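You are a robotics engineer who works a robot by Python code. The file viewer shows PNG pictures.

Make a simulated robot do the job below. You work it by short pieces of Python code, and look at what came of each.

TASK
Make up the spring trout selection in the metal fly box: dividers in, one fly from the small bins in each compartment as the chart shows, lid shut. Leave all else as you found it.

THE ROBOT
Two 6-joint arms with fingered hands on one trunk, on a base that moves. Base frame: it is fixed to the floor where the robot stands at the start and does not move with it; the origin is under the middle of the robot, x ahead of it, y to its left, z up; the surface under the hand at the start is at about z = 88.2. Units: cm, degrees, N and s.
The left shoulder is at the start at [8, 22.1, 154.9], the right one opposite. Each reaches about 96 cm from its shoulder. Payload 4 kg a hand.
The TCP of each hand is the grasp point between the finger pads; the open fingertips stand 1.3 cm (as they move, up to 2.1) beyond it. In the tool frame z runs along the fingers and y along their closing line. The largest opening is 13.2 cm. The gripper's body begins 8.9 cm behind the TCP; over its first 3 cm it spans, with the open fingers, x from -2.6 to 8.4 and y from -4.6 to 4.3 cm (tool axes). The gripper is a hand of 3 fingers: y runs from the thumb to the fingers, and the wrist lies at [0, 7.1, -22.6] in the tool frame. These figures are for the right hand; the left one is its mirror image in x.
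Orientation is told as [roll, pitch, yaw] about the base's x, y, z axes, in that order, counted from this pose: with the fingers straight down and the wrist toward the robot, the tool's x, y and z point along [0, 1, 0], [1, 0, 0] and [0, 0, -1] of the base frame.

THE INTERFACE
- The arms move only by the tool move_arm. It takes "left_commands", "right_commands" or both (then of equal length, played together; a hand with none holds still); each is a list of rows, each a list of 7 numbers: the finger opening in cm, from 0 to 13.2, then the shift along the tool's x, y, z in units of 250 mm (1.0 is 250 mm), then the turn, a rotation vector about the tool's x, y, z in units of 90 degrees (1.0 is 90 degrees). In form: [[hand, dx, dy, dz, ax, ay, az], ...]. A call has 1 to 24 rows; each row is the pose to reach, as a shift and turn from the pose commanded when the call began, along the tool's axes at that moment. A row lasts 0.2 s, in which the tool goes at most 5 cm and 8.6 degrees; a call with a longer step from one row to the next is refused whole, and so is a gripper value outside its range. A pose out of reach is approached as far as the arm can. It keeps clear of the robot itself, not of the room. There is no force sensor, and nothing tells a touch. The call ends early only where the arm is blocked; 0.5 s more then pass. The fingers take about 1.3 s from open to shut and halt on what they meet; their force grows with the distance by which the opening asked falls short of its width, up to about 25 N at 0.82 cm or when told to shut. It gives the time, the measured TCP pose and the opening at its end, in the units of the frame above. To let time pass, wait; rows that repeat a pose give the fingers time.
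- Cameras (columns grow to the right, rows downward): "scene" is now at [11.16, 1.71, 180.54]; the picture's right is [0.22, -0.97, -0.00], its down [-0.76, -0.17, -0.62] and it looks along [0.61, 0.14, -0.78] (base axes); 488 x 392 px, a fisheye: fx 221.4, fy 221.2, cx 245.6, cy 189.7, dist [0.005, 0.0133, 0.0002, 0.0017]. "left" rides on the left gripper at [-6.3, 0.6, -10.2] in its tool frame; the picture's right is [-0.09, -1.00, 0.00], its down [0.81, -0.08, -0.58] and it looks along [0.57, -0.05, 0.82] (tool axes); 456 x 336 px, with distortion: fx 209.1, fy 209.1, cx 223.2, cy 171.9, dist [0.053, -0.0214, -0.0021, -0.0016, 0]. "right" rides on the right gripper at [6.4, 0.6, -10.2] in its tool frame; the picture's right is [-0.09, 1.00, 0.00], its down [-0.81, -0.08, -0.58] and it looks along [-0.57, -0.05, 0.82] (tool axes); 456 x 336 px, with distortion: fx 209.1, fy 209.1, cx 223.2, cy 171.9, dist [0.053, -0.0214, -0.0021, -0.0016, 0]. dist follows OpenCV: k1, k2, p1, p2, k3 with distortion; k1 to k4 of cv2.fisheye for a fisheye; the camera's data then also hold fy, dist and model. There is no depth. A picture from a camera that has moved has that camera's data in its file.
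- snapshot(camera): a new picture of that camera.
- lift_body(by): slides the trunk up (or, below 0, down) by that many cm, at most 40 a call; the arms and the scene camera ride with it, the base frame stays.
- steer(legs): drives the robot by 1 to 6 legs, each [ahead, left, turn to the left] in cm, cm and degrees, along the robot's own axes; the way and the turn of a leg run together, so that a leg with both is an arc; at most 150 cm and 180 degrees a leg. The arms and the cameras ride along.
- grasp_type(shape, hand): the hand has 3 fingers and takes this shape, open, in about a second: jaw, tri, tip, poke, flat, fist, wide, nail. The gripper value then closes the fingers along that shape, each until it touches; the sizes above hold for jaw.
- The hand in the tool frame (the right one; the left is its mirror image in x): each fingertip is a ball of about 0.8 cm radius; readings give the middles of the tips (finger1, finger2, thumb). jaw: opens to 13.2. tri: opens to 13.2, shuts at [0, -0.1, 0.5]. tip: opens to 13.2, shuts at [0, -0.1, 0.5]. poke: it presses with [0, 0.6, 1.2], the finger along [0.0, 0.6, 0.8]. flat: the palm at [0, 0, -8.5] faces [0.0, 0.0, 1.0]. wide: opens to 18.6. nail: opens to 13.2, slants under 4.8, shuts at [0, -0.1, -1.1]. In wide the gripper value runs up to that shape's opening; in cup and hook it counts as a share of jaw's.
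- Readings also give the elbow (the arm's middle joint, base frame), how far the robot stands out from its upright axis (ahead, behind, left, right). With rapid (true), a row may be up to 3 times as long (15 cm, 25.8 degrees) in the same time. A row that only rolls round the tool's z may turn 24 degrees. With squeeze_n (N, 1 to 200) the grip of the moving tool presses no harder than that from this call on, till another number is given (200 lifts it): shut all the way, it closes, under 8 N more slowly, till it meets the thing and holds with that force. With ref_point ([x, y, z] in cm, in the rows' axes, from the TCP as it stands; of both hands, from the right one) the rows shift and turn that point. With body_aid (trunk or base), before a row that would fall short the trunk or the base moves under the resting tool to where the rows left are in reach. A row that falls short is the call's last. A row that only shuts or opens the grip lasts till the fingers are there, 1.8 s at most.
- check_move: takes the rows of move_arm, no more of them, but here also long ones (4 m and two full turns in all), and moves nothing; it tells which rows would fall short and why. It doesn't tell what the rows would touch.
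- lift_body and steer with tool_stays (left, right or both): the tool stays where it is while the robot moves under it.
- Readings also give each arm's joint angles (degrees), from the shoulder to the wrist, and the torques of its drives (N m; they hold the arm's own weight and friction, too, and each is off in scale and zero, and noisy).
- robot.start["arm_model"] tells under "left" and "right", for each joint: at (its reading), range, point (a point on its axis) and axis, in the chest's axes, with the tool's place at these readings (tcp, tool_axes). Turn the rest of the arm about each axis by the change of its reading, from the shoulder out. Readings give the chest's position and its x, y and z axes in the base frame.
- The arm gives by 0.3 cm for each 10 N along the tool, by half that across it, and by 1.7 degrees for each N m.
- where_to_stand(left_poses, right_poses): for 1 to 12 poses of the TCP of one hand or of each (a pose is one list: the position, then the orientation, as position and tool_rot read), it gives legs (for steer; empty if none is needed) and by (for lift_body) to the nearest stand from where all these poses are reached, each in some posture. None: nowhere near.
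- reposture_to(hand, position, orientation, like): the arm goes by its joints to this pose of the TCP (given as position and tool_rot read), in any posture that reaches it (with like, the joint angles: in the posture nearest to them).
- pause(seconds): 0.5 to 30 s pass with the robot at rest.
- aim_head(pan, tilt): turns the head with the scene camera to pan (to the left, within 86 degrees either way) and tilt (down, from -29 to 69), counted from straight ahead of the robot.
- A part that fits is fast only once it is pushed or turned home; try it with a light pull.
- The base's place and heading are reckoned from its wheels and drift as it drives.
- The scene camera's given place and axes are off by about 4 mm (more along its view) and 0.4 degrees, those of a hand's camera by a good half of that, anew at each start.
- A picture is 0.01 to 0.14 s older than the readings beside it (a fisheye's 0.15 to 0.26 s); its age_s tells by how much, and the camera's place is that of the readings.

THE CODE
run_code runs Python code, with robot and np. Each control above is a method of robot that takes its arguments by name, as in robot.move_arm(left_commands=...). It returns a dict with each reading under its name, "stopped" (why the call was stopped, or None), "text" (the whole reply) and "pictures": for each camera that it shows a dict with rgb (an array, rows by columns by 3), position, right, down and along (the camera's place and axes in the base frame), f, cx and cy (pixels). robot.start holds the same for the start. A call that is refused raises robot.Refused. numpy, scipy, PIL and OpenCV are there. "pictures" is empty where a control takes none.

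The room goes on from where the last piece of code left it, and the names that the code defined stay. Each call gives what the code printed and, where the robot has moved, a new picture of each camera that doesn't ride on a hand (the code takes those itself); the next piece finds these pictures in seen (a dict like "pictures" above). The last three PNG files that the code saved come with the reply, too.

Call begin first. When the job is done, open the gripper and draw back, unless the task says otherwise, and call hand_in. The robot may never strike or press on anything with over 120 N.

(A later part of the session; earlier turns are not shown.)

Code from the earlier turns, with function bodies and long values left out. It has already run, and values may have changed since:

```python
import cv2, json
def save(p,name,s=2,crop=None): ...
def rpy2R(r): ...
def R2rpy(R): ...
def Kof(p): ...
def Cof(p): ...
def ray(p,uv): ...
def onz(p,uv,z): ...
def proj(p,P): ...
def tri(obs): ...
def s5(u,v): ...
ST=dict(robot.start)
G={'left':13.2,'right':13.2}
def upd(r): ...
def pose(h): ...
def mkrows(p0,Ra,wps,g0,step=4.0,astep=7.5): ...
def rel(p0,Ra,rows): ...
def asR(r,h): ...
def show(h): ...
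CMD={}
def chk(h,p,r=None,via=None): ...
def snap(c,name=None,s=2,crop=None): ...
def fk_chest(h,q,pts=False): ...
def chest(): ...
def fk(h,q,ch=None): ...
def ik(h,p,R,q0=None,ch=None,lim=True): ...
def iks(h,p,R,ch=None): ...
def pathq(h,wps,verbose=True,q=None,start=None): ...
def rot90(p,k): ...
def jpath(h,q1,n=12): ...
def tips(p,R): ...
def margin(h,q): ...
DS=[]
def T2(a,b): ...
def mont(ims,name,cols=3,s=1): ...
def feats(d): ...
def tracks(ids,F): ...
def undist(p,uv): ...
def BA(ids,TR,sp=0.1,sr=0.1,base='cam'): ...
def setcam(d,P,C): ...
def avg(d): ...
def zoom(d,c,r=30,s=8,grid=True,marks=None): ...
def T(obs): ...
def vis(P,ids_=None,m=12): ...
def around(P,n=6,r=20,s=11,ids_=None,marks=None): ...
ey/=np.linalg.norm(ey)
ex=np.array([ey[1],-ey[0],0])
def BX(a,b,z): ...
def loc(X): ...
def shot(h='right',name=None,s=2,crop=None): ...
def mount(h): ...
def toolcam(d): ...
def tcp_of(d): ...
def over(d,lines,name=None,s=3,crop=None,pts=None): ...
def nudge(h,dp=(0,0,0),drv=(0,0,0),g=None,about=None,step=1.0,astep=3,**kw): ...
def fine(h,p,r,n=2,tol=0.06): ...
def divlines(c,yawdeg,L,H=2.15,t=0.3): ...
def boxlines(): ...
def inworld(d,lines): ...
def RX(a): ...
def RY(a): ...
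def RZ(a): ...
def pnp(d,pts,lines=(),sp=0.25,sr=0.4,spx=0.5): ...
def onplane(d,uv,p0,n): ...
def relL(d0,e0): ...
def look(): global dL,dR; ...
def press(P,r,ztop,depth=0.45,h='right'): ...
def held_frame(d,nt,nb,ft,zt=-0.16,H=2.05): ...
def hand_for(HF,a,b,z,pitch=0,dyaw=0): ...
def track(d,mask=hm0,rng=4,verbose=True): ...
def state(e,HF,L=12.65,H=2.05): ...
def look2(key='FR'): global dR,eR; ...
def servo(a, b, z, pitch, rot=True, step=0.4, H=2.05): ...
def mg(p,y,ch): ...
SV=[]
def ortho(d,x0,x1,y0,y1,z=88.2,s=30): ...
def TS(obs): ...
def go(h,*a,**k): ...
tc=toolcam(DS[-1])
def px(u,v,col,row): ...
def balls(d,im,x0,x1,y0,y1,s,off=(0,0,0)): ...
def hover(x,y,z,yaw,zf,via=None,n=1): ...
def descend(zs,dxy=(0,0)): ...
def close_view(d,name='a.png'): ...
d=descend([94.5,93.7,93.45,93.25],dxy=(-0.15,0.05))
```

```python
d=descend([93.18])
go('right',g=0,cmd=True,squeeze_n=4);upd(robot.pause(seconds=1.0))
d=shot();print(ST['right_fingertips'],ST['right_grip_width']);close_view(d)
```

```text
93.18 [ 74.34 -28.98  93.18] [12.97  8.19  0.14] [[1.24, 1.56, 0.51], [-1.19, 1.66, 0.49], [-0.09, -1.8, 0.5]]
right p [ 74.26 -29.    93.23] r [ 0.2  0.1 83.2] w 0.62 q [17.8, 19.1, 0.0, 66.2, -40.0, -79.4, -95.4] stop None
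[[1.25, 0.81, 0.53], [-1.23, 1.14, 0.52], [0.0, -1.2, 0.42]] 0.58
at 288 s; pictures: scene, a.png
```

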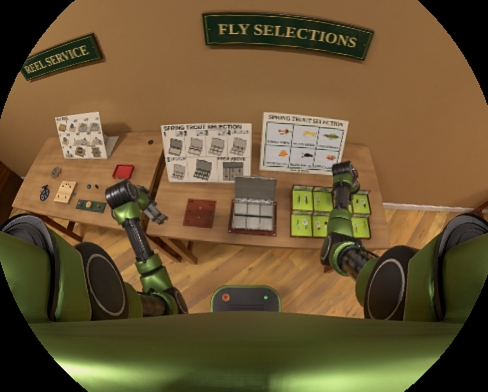

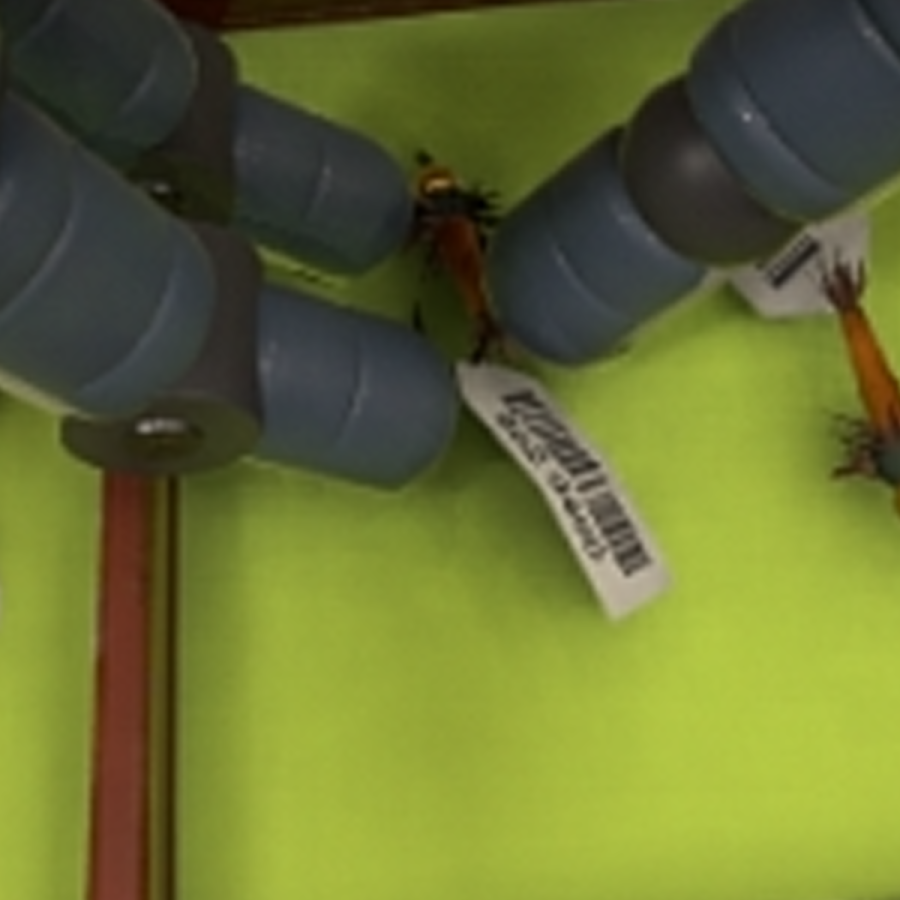

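```python
nudge('right',[0,0,0.6],step=0.3,quiet=True);a=shot()
nudge('right',[0,0,1.4],step=0.5,quiet=True);upd(robot.pause(seconds=1.0));d=shot();print(ST['right_fingertips'],ST['right_grip_width'])
mont([close_view(a),close_view(d)],'a.png',2,0.75)
```

```text
[[1.25, 0.81, 0.53], [-1.23, 1.14, 0.52], [0.0, -1.2, 0.42]] 0.57
at 291 s; pictures: scene, a.png
```

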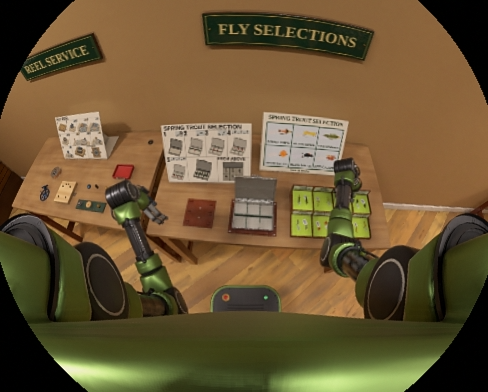

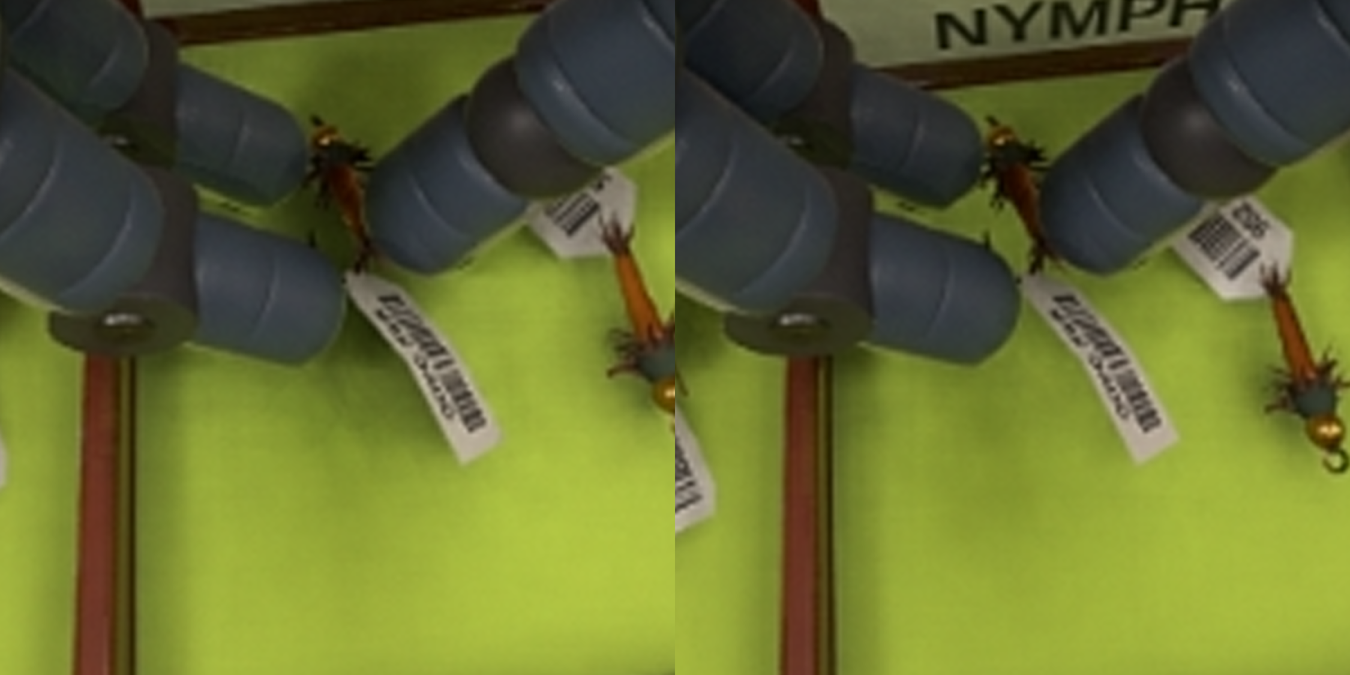

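```python
def cv2px(X,Y): return (301-(X+0.5)/6-0.5,200-(Y+0.5)/6-0.5)
tc=toolcam(d)
FP=np.array([onz(tc,cv2px(422,152),0.9)[0],onz(tc,cv2px(615,620),0.2)[0],onz(tc,cv2px(675,585),1.3)[0],onz(tc,cv2px(460,370),0.2)[0]]);print(FP)
CC=dict(copper=(3.28,5.9),hopper=(3.28,0),olive=(3.28,-5.9),egg=(-3.28,5.9),beetle=(-3.28,0),caddis=(-3.28,-5.9))
def place_pose(key,FP,yaw,db=0.0):
    R=rpy2R([0,0,yaw]);W=FP@R.T;a=W@ex;b=W@ey
    ca,cb=CC[key];ta=ca-(a.max()+a.min())/2;tb=cb+db
    print('tcp local',round(ta,2),round(tb,2),'fly a',(a.min()+ta).round(2),(a.max()+ta).round(2),'b',(b.min()+tb).round(2),(b.max()+tb).round(2))
    return BX(ta,tb,0),R
P,R=place_pose('copper',FP,88)
via=[([74,-29,98],[0,0,84]),([70,-20,98],[0,0,86]),([69,-3,97],[0,0,88]),([70,12,95],[0,0,88])]
w,Q=pathq('right',via+[(P+[0,0,94],R)]);assert w<0.1
go('right',P+[0,0,94],R,via=via,cmd=True,step=2,astep=4)
upd(robot.pause(seconds=0.5));d=shot()
save(np.rot90(over(d,boxlines(),s=3),2).copy(),'a.png',1)
```

```text
[[-2.144  0.096  0.9  ]
 [ 3.318 -1.126  0.2  ]
 [ 2.765 -1.902  1.3  ]
 [ 0.929 -0.047  0.2  ]]
tcp local 3.84 5.9 fly a 0.58 5.98 b 3.88 6.09
right worst 0 min [ -34.    6.    0.   48.  -40. -109. -101.] max [ 18.  31.   0.  90. -32. -85. -54.] end [ -34.   31.    0.   48.  -32. -104.  -54.]
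right p [73.22 17.67 93.79] r [-0.2  0.  87.8] w 0.56 q [-34.6, 30.3, 0.0, 49.8, -32.2, -104.0, -54.3] stop None
at 298 s; pictures: scene, a.png
```

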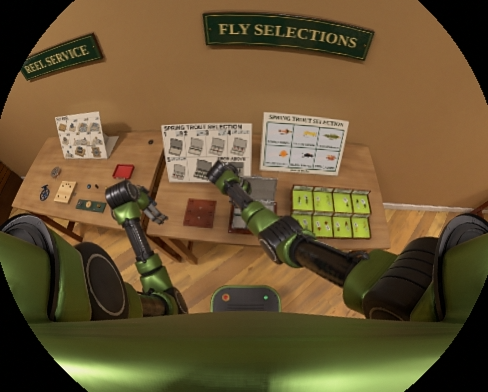

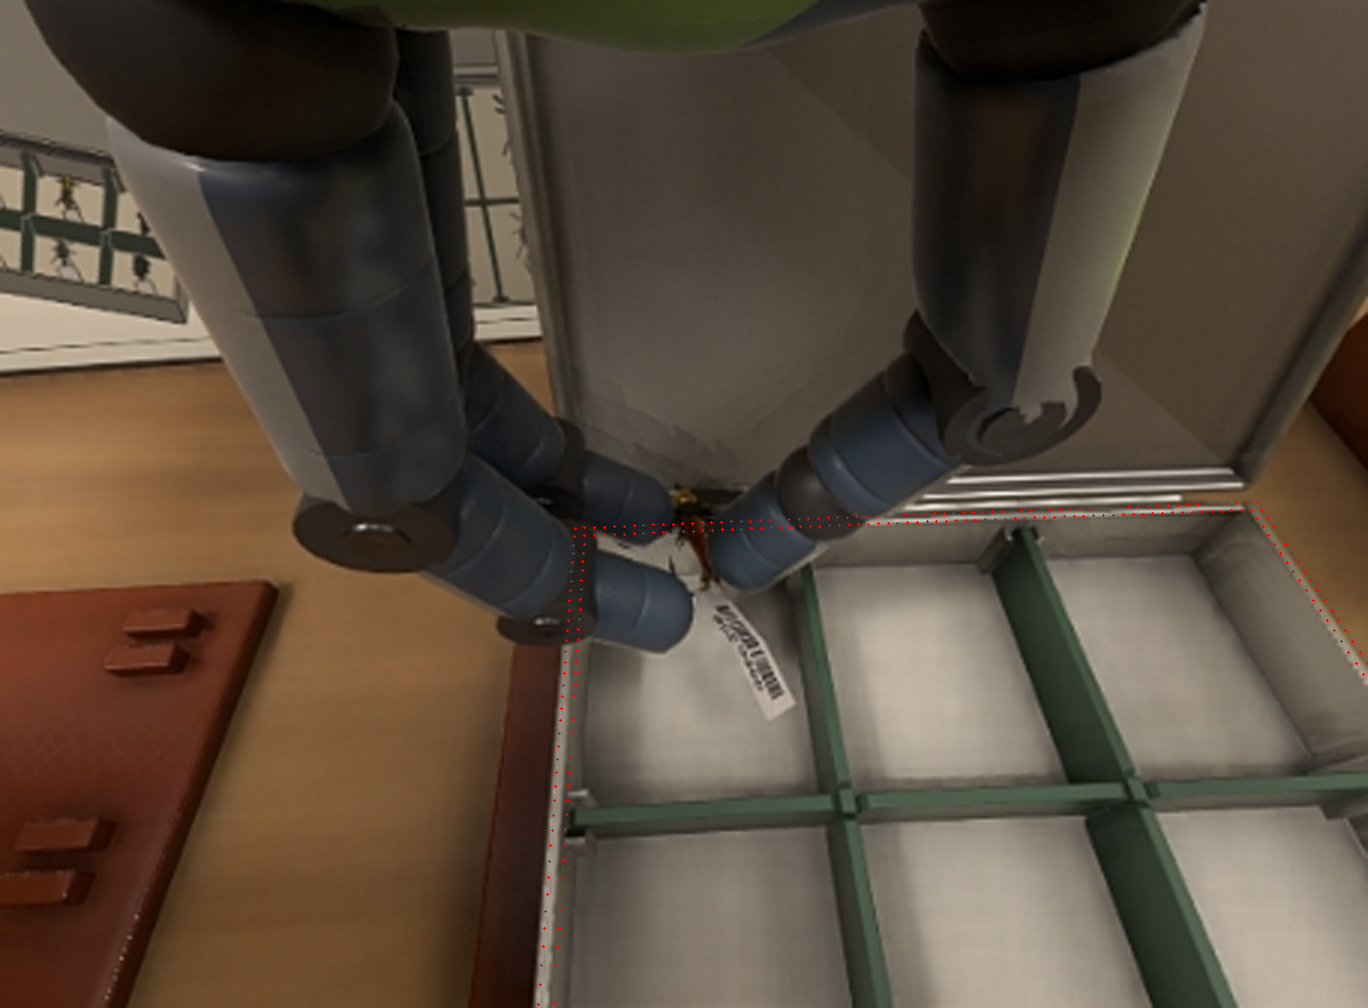

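```python
hmF=np.zeros((336,456),np.uint8)
cv2.fillPoly(hmF,[np.array([(55,336),(85,190),(135,170),(185,125),(180,80),(250,80),(250,112),(295,115),(365,150),(425,300),(425,336),(298,336),(290,225),(240,185),(218,180),(168,225),(160,336)])],255)
def tloc(verbose=True):
    d=shot()
    try: e=track(d,mask=hmF,verbose=verbose)
    except Exception as ex_: e=d;print('no track')
    pe,Re=tcp_of(e);W=np.array([loc(pe+Re@f) for f in FP]);print('tcp',loc(pe),'fly a',W[:,0].min(),W[:,0].max(),'b',W[:,1].min(),W[:,1].max());return e,pe
def lower_to(a,b,z):
    e,pe=tloc();dp=BX(a,b,0)-pe
    nudge('right',[dp[0],dp[1],92.4-pe[2]],quiet=True,step=0.6)
    e,pe=tloc();dp=BX(a,b,0)-pe
    nudge('right',[dp[0],dp[1],0],quiet=True);nudge('right',[0,0,z-pe[2]],quiet=True,step=0.4)
    upd(robot.pause(seconds=0.5));e,pe=tloc();print(ST['right_fingertips'],ST['right_joint torques']);return e
e=lower_to(3.84,5.72,90.5);close_view(e)
```

```text
track [0, 13, 8] [-0.01 -0.09 -0.02 -0.03  0.   -0.01] rms 0.1
tcp [ 4.02  6.   93.79] fly a 0.76 6.17 b 3.98 6.19
track [0, 12, 5] [ 0.    0.01 -0.05  0.02  0.01  0.  ] rms 0.1
tcp [ 3.78  5.75 92.3 ] fly a 0.52 5.93 b 3.73 5.94
track [0, 10, 0] [-0.01 -0.09 -0.02 -0.02  0.   -0.  ] rms 0.09
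tcp [ 3.87  5.79 90.52] fly a 0.6 6.01 b 3.77 5.97
[[1.25, 0.81, 0.53], [-1.18, 1.05, 0.42], [0.0, -1.19, 0.15]] [-1.14, 15.96, 0.43, 7.95, 0.06, -0.5, 0.17]
at 302 s; pictures: scene, a.png
```

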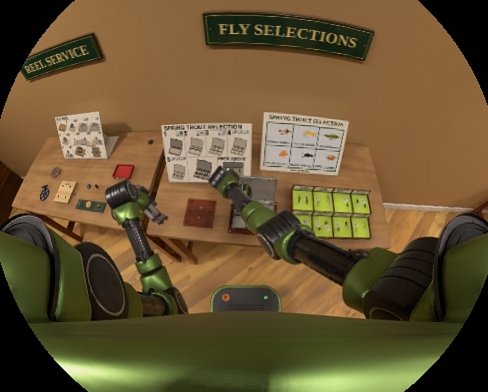

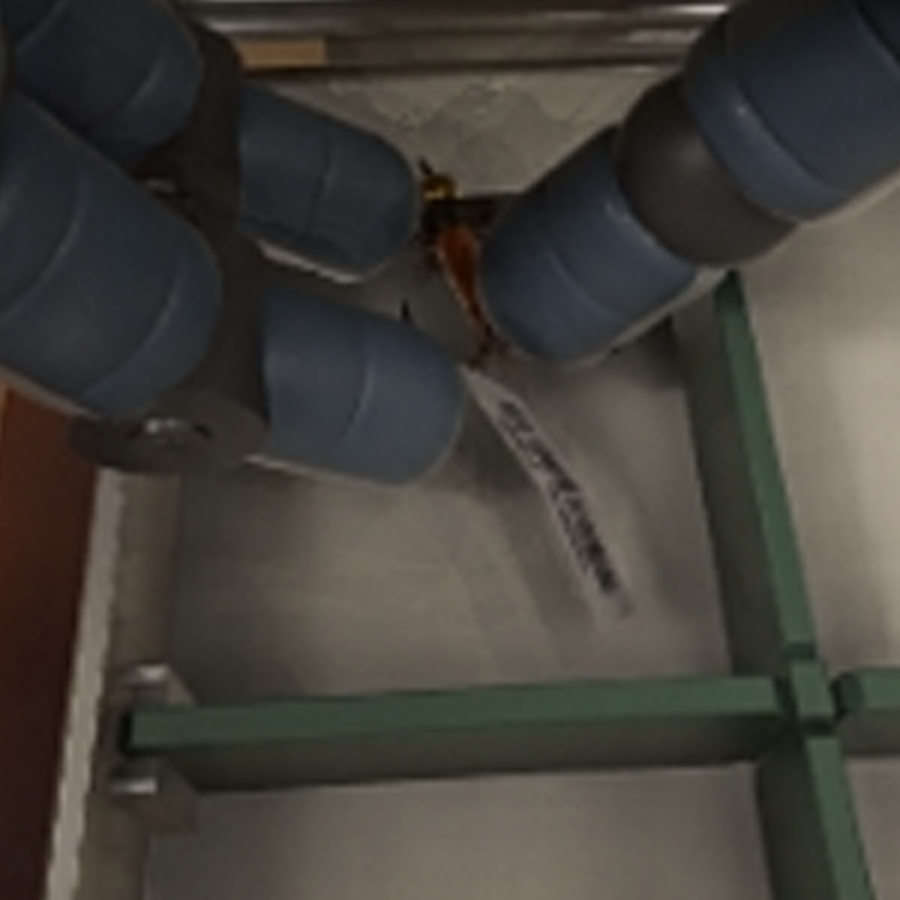

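```python
nudge('right',0.12*ey+[0,0,0.3],quiet=True,step=0.3);print(ST['right_fingertips'])
go('right',g=1.3,cmd=True,quiet=True);upd(robot.pause(seconds=0.7));a=shot();print(ST['right_fingertips'])
nudge('right',[0,0,1.2],step=0.4,quiet=True)
nudge('right',[0,0,1.8],step=0.8,quiet=True,g=3.5);upd(robot.pause(seconds=0.6));d=shot()
mont([close_view(a),close_view(d)],'a.png',2,0.75)
```

```text
[[1.25, 0.81, 0.53], [-1.18, 1.05, 0.42], [0.0, -1.19, 0.15]]
[[1.19, 1.31, 0.46], [-1.22, 1.4, 0.53], [0.02, -1.55, 0.46]]
at 307 s; pictures: scene, a.png
```

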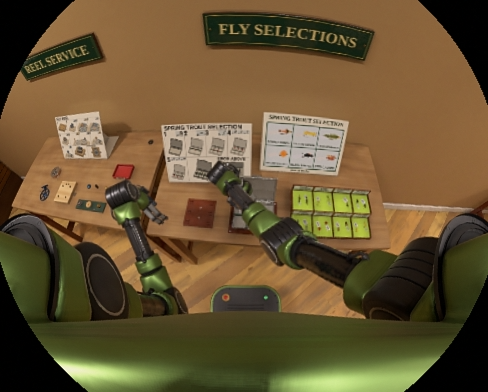

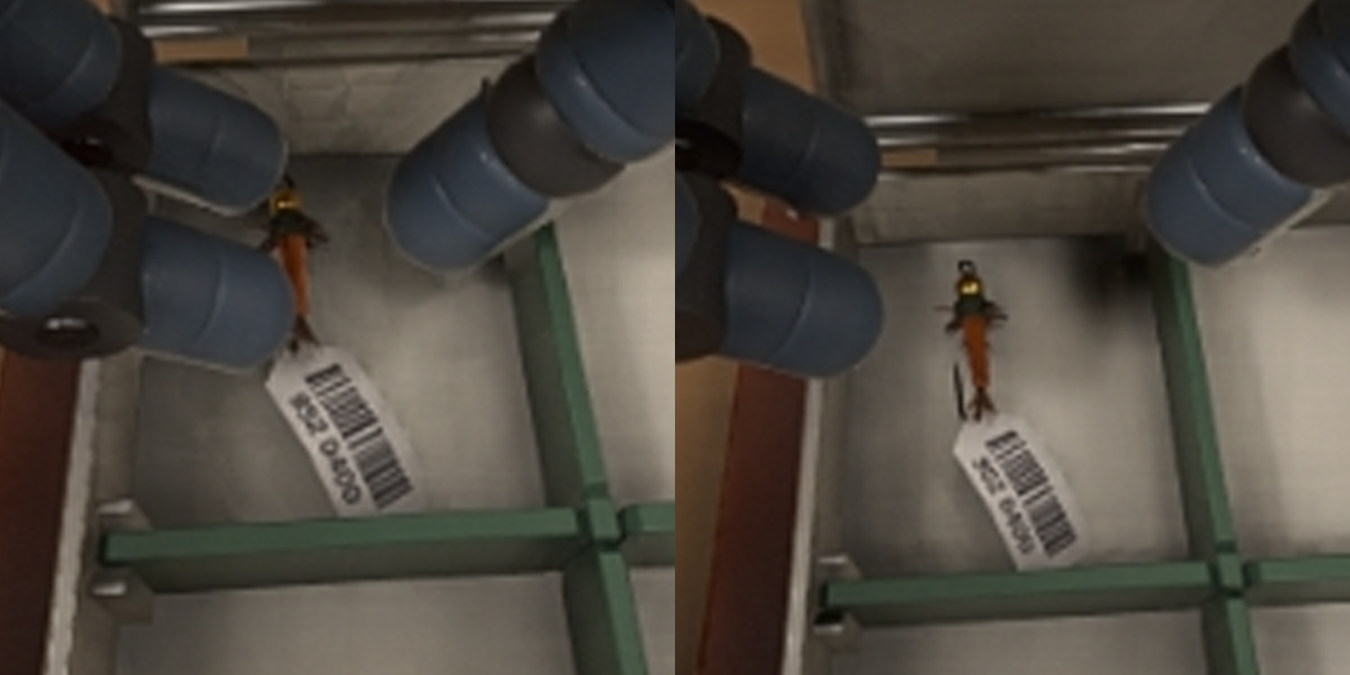

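```python
mont([ortho(SV[i],57,69,-46,-34,z=88.7,s=40) for i in (8,9)]+[ortho(SV[i],70,82,-17,-5,z=92.3,s=40) for i in (2,3)],'a.png',2,1.3)
mont([ortho(SV[i],58,70,-27,-15,z=88.8,s=40) for i in (10,9)]+[ortho(SV[i],67.5,79.5,-46,-34,z=92.3,s=40) for i in (5,6)],'b.png',2,1.3)
mont([ortho(SV[i],57.5,69.5,-36.5,-24.5,z=88.7,s=40) for i in (9,8)],'c.png',2,1.3)
```

```text
at 307 s; pictures: a.png, b.png, c.png
```

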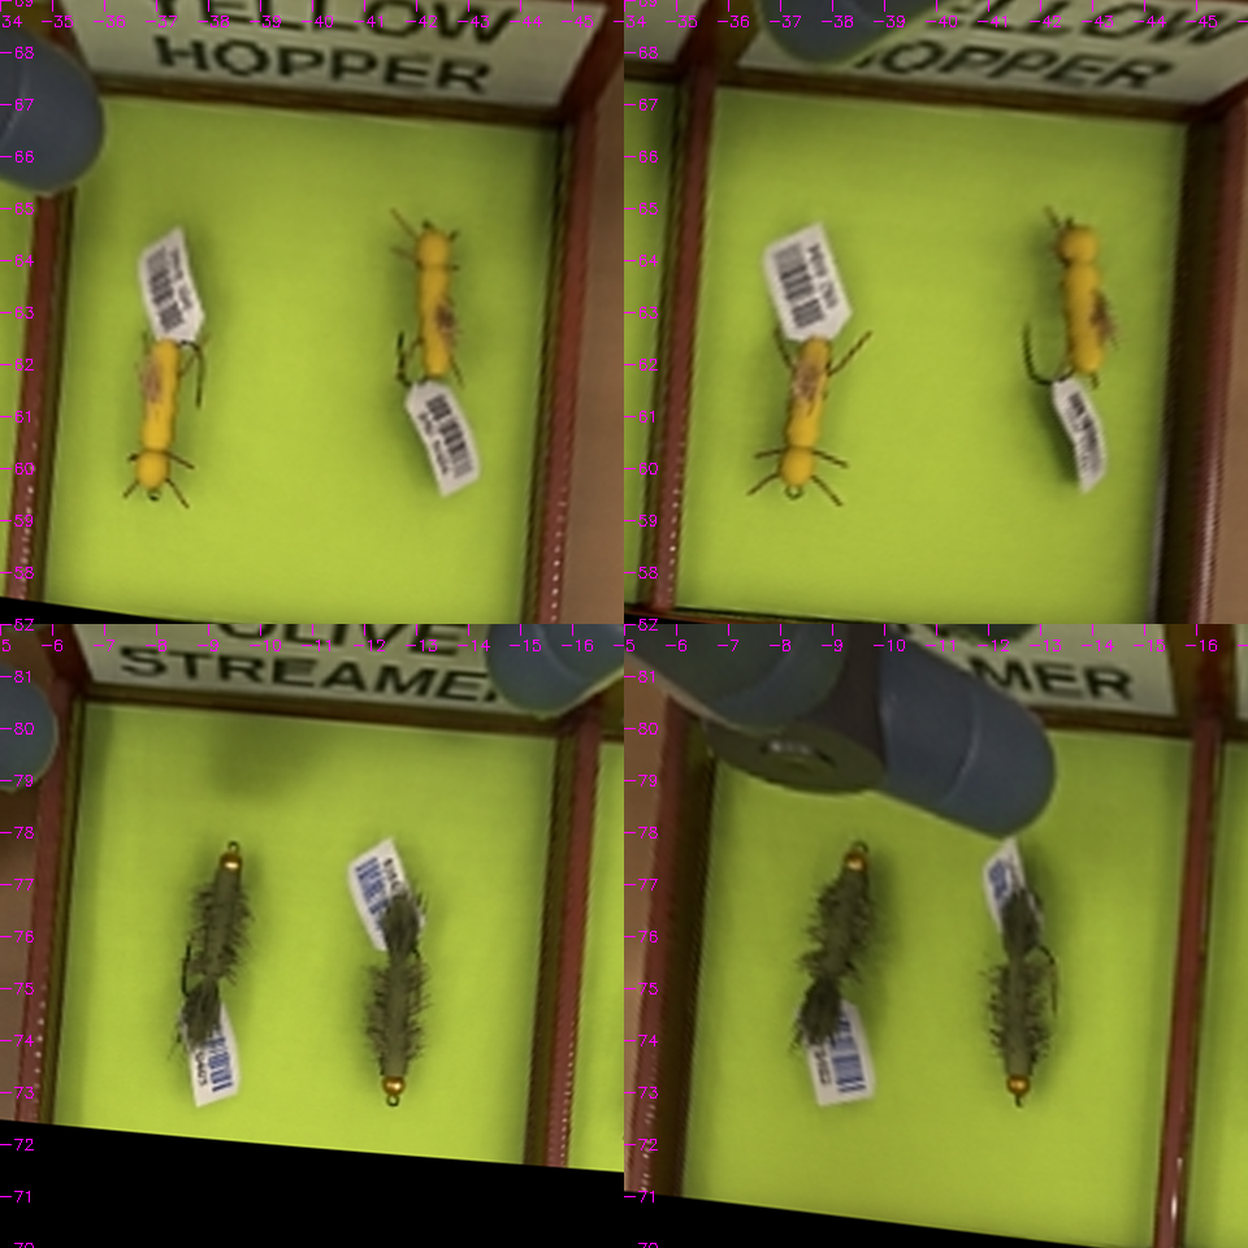

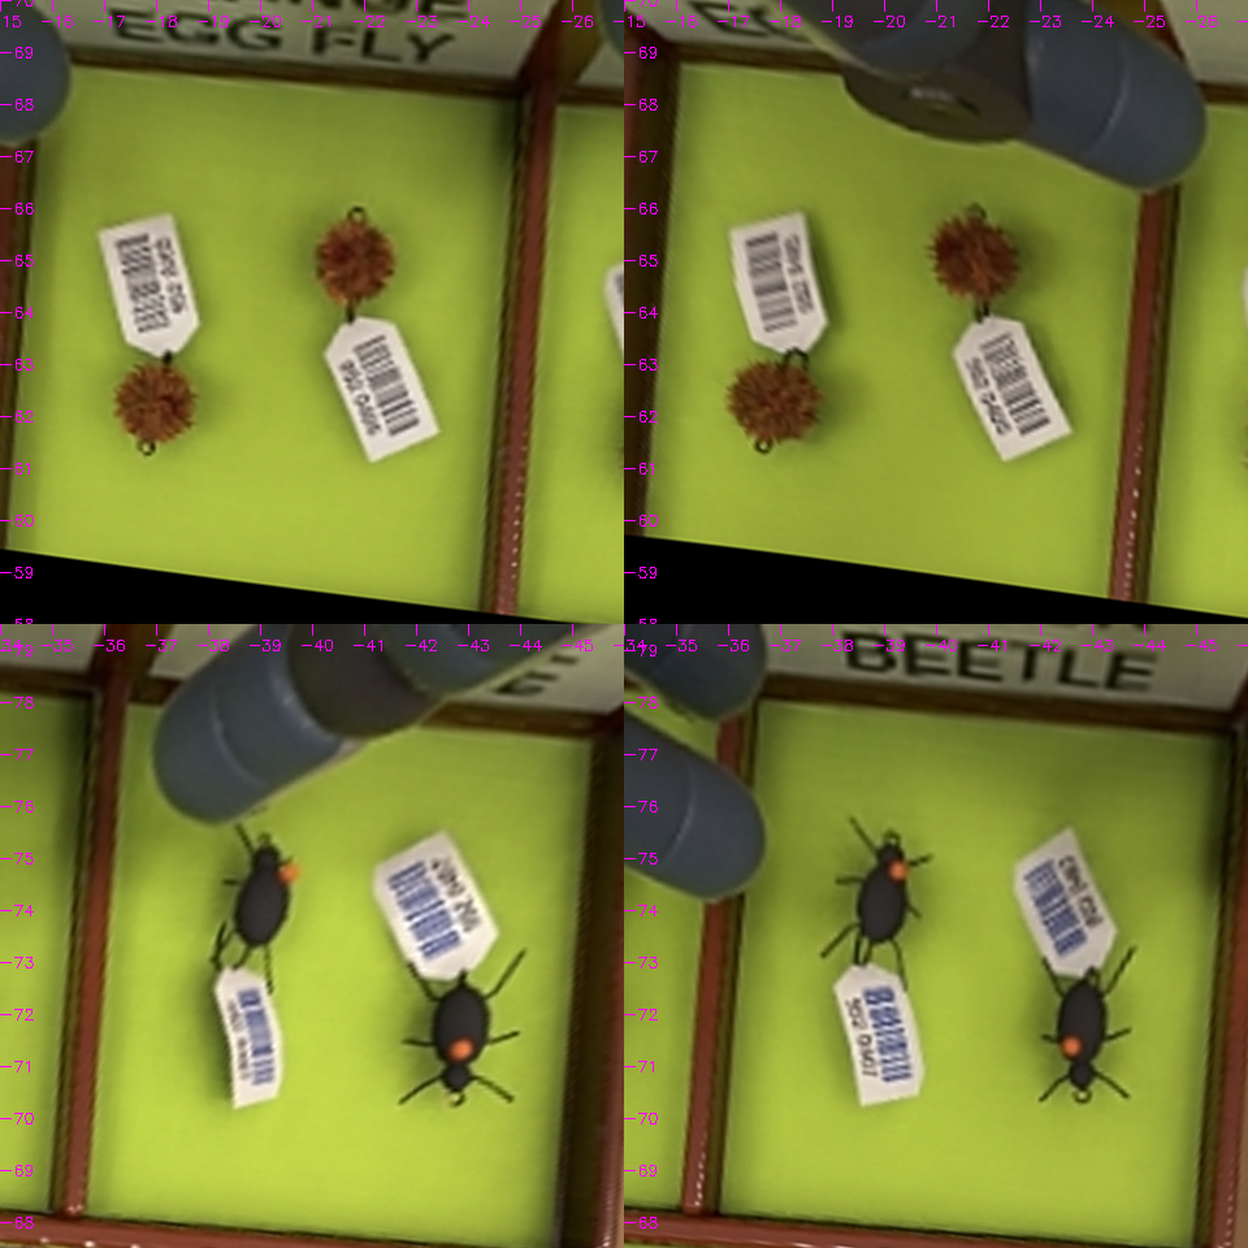

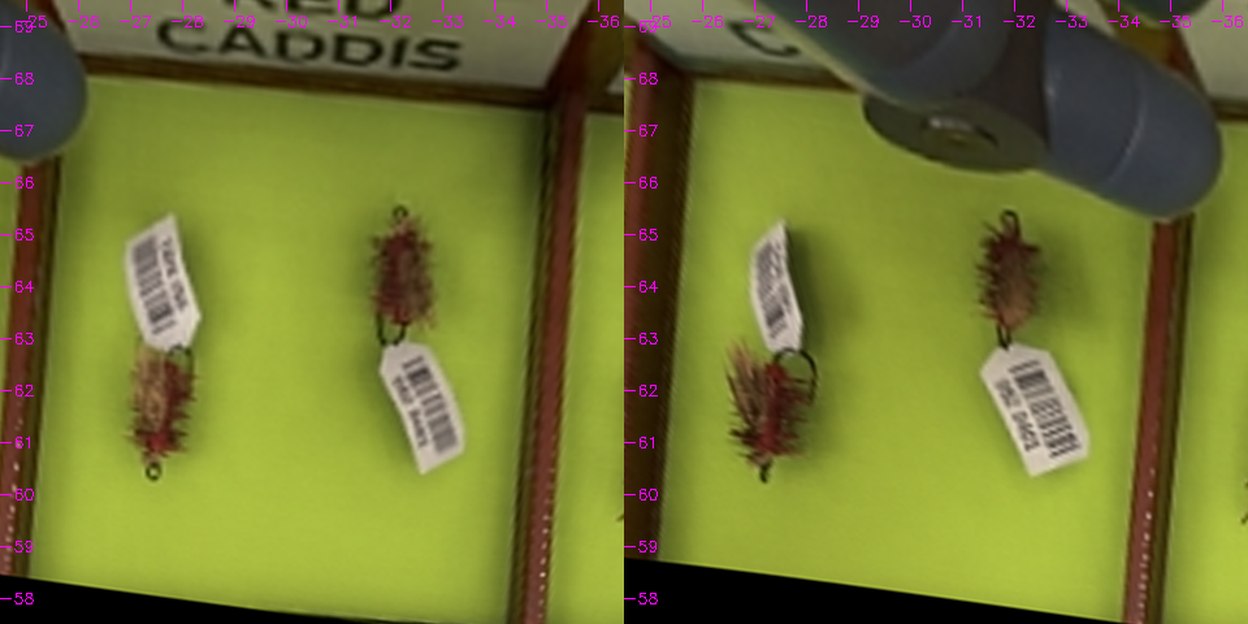

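```python
via=[([70,13,96],[0,0,88]),([66,-3,97],[0,0,88]),([63,-25,96],[0,0,88])]
w,Q=pathq('right',via+[([63,-41.6,93],[0,0,88])]);assert w<0.1
go('right',[63,-41.6,95],[0,0,88],via=via,cmd=True,g=1.8,step=3.5)
d=hover(63.0,-41.6,92.3,88,88.95)
```

```text
right worst 0 min [ -33.   -2.    0.   61.  -40. -111. -118.] max [ 38.  24.   0.  98. -33. -66. -59.] end [  38.   12.    0.   76.  -35.  -66. -118.]
right p [ 63.12 -41.4   94.82] r [-0.2  0.2 87.9] w 1.67 q [37.8, 10.4, 0.0, 80.9, -34.1, -68.9, -119.4] stop None
fine err [ 0.03 -0.   -0.07] [0.15 0.24 0.1 ]
at 315 s; pictures: scene, a.png
```

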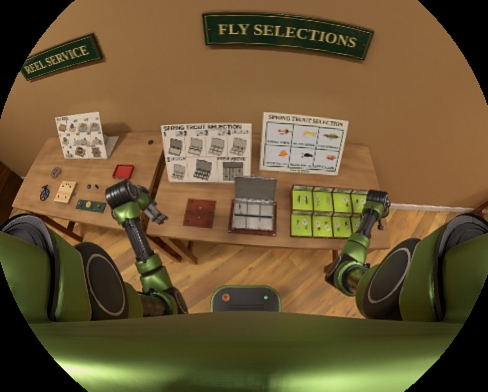

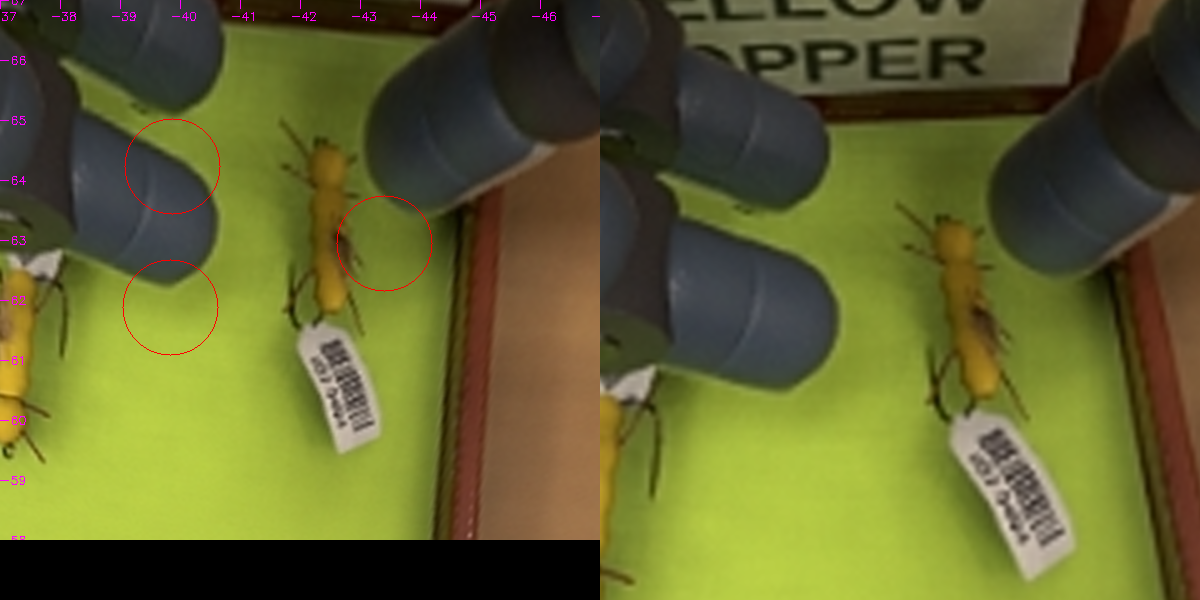

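```python
d=descend([90.8,90.2],dxy=(0,-0.15));a=d
d=descend([89.95],dxy=(0,0.25))
d=descend([89.65],dxy=(0,0.35))
mont([close_view(a),close_view(d)],'a.png',2,0.75)
```

```text
90.8 [ 62.89 -41.66  90.9 ] [11.77  8.22  0.22] [[1.17, 1.72, 0.6], [-1.19, 1.76, 0.48], [-0.03, -1.81, 0.39]]
90.2 [ 62.84 -41.7   90.31] [11.39  8.86  0.15] [[1.17, 1.72, 0.6], [-1.19, 1.76, 0.48], [-0.03, -1.81, 0.39]]
89.95 [ 62.85 -41.44  89.95] [10.84  8.07  0.15] [[1.17, 1.72, 0.6], [-1.19, 1.76, 0.48], [-0.03, -1.81, 0.39]]
89.65 [ 62.81 -41.17  89.72] [9.97 8.32 0.04] [[1.17, 1.72, 0.6], [-1.19, 1.76, 0.48], [-0.03, -1.81, 0.39]]
at 318 s; pictures: scene, a.png
```

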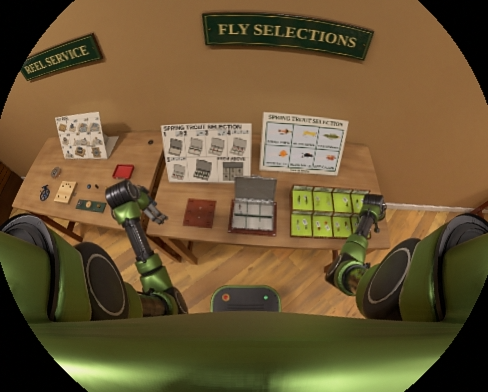

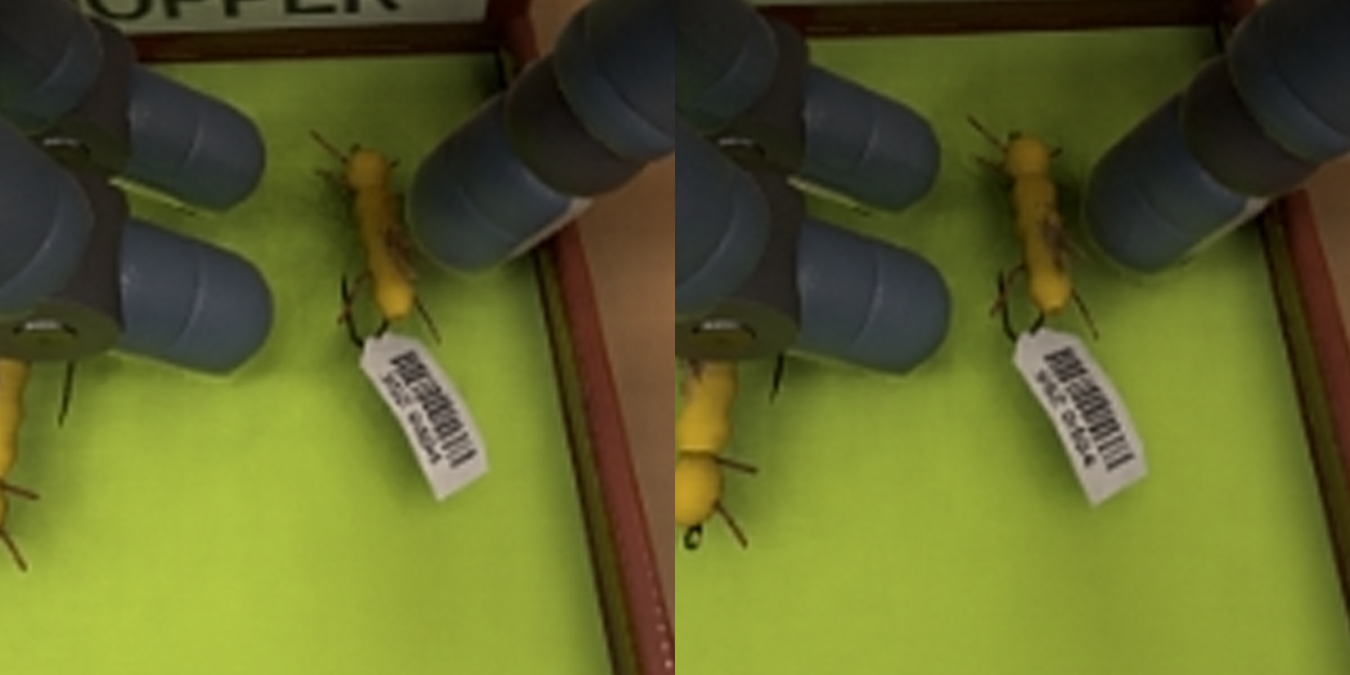

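```python
def grab(sq=4):
    go('right',g=0,cmd=True,squeeze_n=sq,quiet=True);upd(robot.pause(seconds=1.0))
    a=shot();print(ST['right_fingertips'],ST['right_grip_width'])
    nudge('right',[0,0,0.6],step=0.3,quiet=True)
    nudge('right',[0,0,1.2],step=0.5,quiet=True);upd(robot.pause(seconds=1.0));d=shot();print(ST['right_fingertips'],ST['right_grip_width'])
    close_view(a,'b.png');close_view(d,'a.png');return d
d=descend([89.6],dxy=(0.1,0.05))
d=grab()
```

```text
89.6 [ 62.93 -40.96  89.66] [9.55 6.79 0.21] [[1.17, 1.69, 0.49], [-1.19, 1.76, 0.48], [-0.03, -1.81, 0.39]]
[[1.21, 1.19, 0.54], [-1.15, 1.07, 0.56], [-0.04, -1.28, 0.46]] 0.73
[[1.21, 1.19, 0.54], [-1.15, 1.07, 0.56], [-0.04, -1.28, 0.46]] 0.64
at 323 s; pictures: scene, b.png, a.png
```

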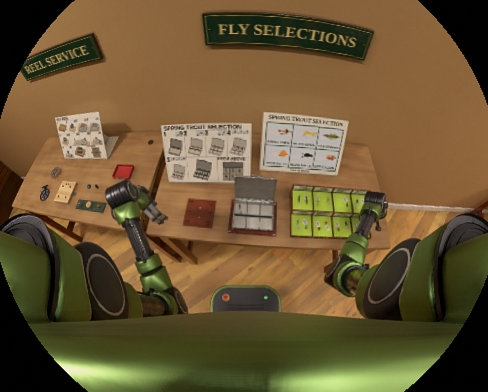

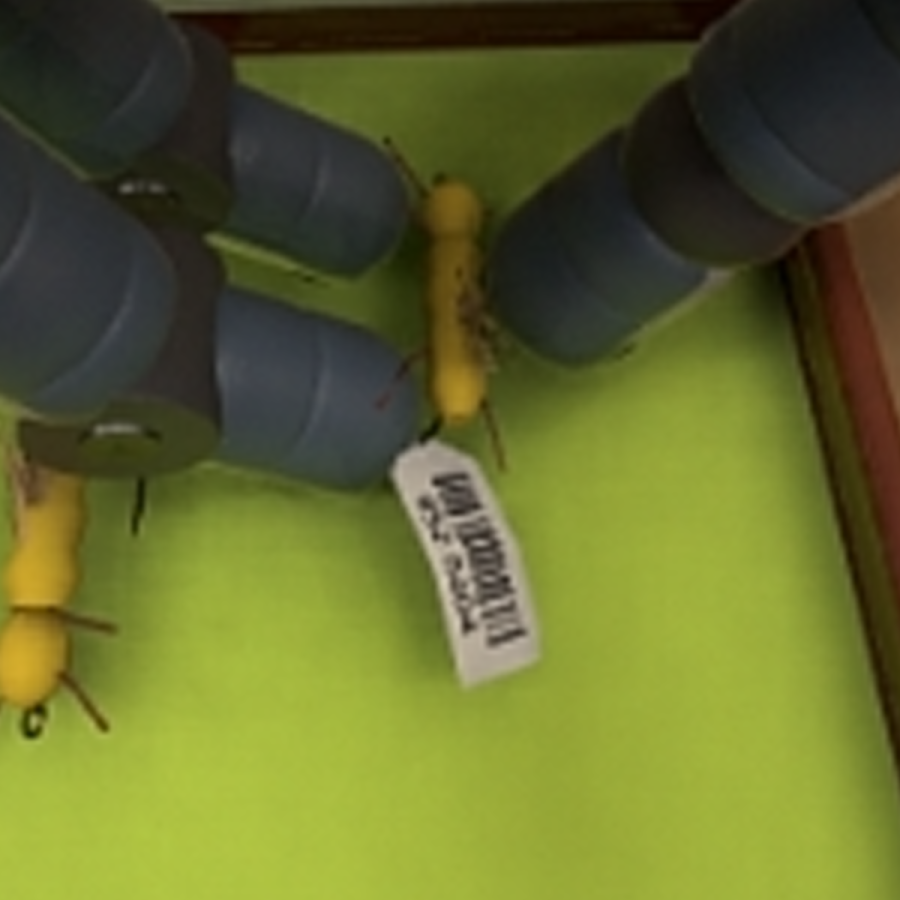

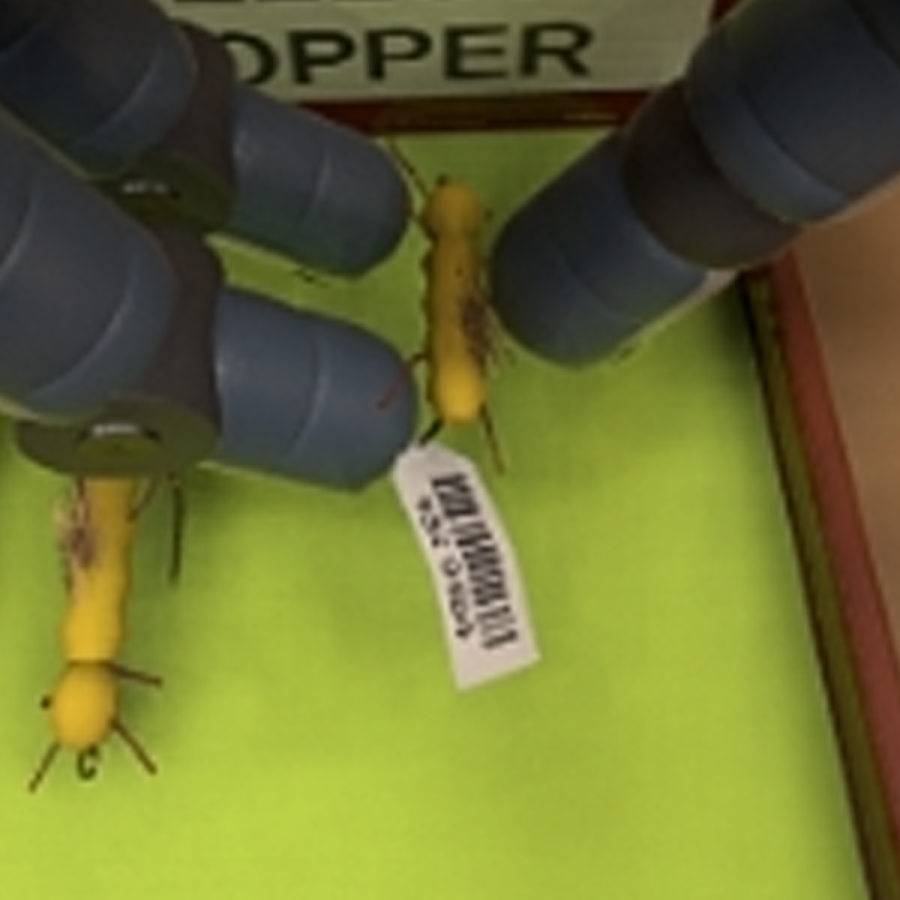

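```python
tc=toolcam(d)
FP=np.array([onz(tc,cv2px(443,175),0.8)[0],onz(tc,cv2px(458,690),0.3)[0],onz(tc,cv2px(540,657),1.3)[0],onz(tc,cv2px(393,460),0.3)[0]]);print(FP)
P,R=place_pose('hopper',FP,87)
via=[([63,-41,95],[0,0,88]),([64,-20,95.5],[0,0,88]),([67,-3,95.5],[0,0,88]),([70.5,8,94.5],[0,0,88])]
w,Q=pathq('right',via+[(P+[0,0,93.8],R)]);assert w<0.1
res=go('right',P+[0,0,93.8],R,via=via,cmd=True,step=2,astep=4);assert not res['stopped']
upd(robot.pause(seconds=0.5))
e=lower_to(min(loc(P)[0],4.05),0.0,90.8);close_view(e)
```

```text
[[-1.738 -0.109  0.8  ]
 [ 3.721  0.231  0.3  ]
 [ 3.287 -0.558  1.3  ]
 [ 1.718  0.64   0.3  ]]
tcp local 4.27 0.0 fly a 0.55 6.01 b -0.65 0.59
right worst 0 min [ -29.   -1.    0.   59.  -40. -107. -119.] max [ 37.  25.   0.  96. -34. -70. -60.] end [ -29.   25.    0.   59.  -34. -104.  -60.]
right p [73.24 11.84 93.53] r [-0.4  0.2 87. ] w 0.63 q [-29.3, 23.8, 0.0, 59.8, -34.5, -104.6, -60.0] stop None
track [0, 18, 17] [-0.01 -0.06 -0.05 -0.03  0.01 -0.01] rms 0.09
tcp [ 4.56  0.22 93.52] fly a 0.83 6.3 b -0.43 0.82
track [0, 18, 17] [-0.   -0.04 -0.04 -0.01  0.01 -0.  ] rms 0.08
tcp [ 3.94 -0.06 92.36] fly a 0.22 5.69 b -0.71 0.53
track [0, 17, 11] [-0.   -0.   -0.04  0.    0.01 -0.01] rms 0.12
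tcp [ 4.06 -0.01 90.83] fly a 0.34 5.81 b -0.66 0.58
[[1.21, 1.19, 0.54], [-1.15, 1.07, 0.56], [-0.04, -1.28, 0.46]] [-0.97, 13.99, 0.33, 7.32, 0.04, -0.34, 0.23]
at 335 s; pictures: scene, a.png
```

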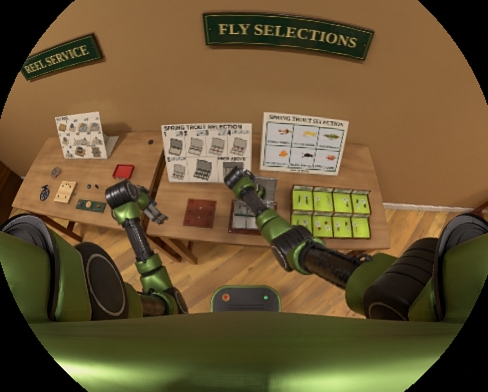

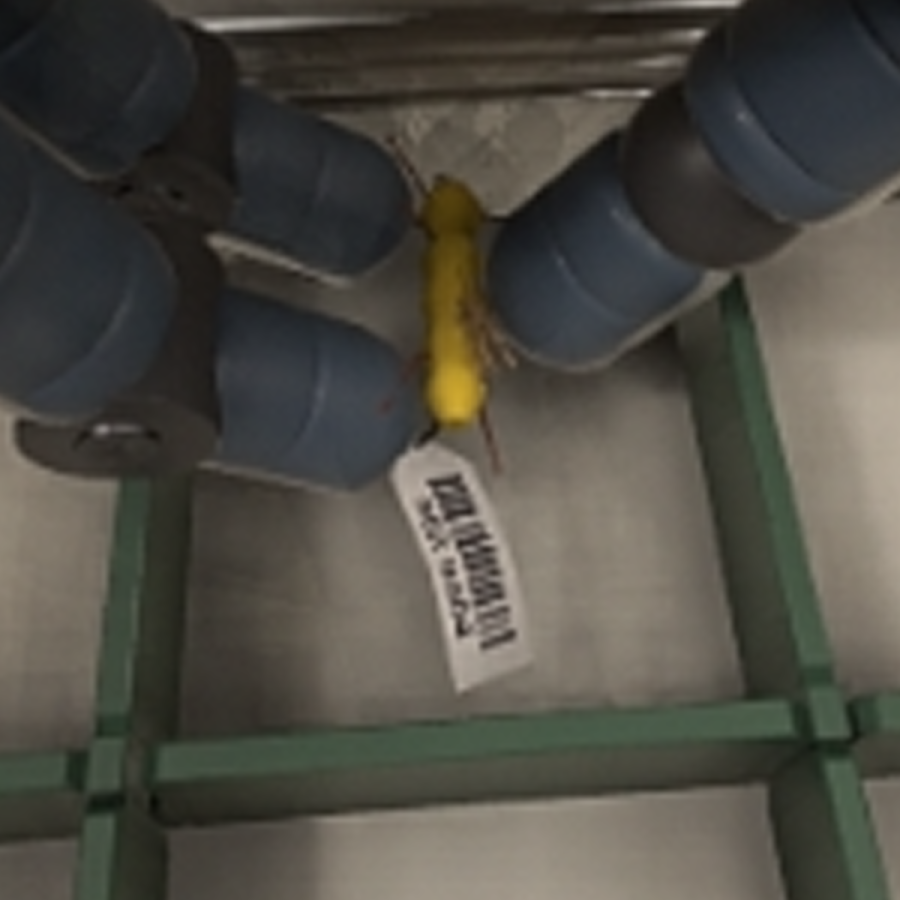

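```python
def release(g=1.4):
    go('right',g=g,cmd=True,quiet=True);upd(robot.pause(seconds=0.7));a=shot();print(ST['right_fingertips'])
    nudge('right',[0,0,1.2],step=0.4,quiet=True)
    nudge('right',[0,0,1.8],step=0.8,quiet=True,g=3.5);upd(robot.pause(seconds=0.6));d=shot()
    mont([close_view(a),close_view(d)],'a.png',2,0.75);return d
nudge('right',0.05*ex+0.08*ey+[0,0,-0.1],quiet=True)
d=release(1.4)
```

```text
[[1.15, 1.41, 0.57], [-1.19, 1.53, 0.58], [0.06, -1.57, 0.53]]
at 340 s; pictures: scene, a.png
```

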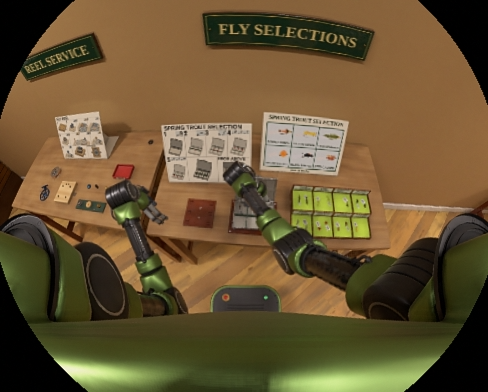

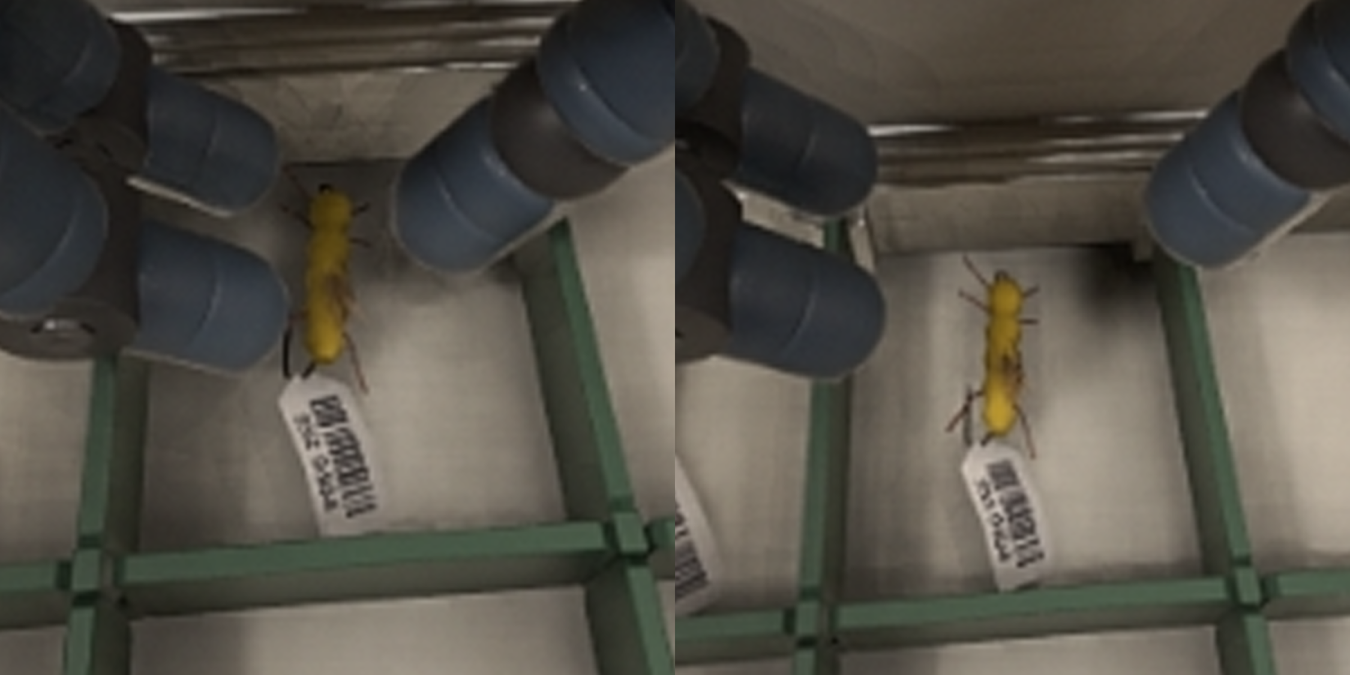

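```python
via=[([69.5,10,96],[0,0,88]),([69.5,-6,97.5],[0,0,85]),([73,-9.1,98],[0,0,82])]
w,Q=pathq('right',via+[([76,-9.1,96],[0,0,82]),([76,-9.1,93.2],[0,0,82])]);assert w<0.1
res=go('right',[75.5,-9.1,97.5],[0,0,82],via=via,cmd=True,g=1.7,step=3);assert not res['stopped']
d=hover(76.0,-9.1,96,82,92.4)
```

```text
right worst 0 min [ -29.    8.    0.   66.  -40. -110.  -83.] max [ -5.  20.   0.  88. -35. -95. -63.] end [ -5.  19.   0.  66. -39. -95. -77.]
right p [75.69 -9.17 97.47] r [-0.1  0.3 81.8] w 1.66 q [-5.5, 16.9, 0.0, 76.5, -39.9, -101.3, -81.5] stop None
fine err [ 0.03 -0.04  0.07] [-0.16  0.24  0.09]
at 345 s; pictures: scene, a.png
```

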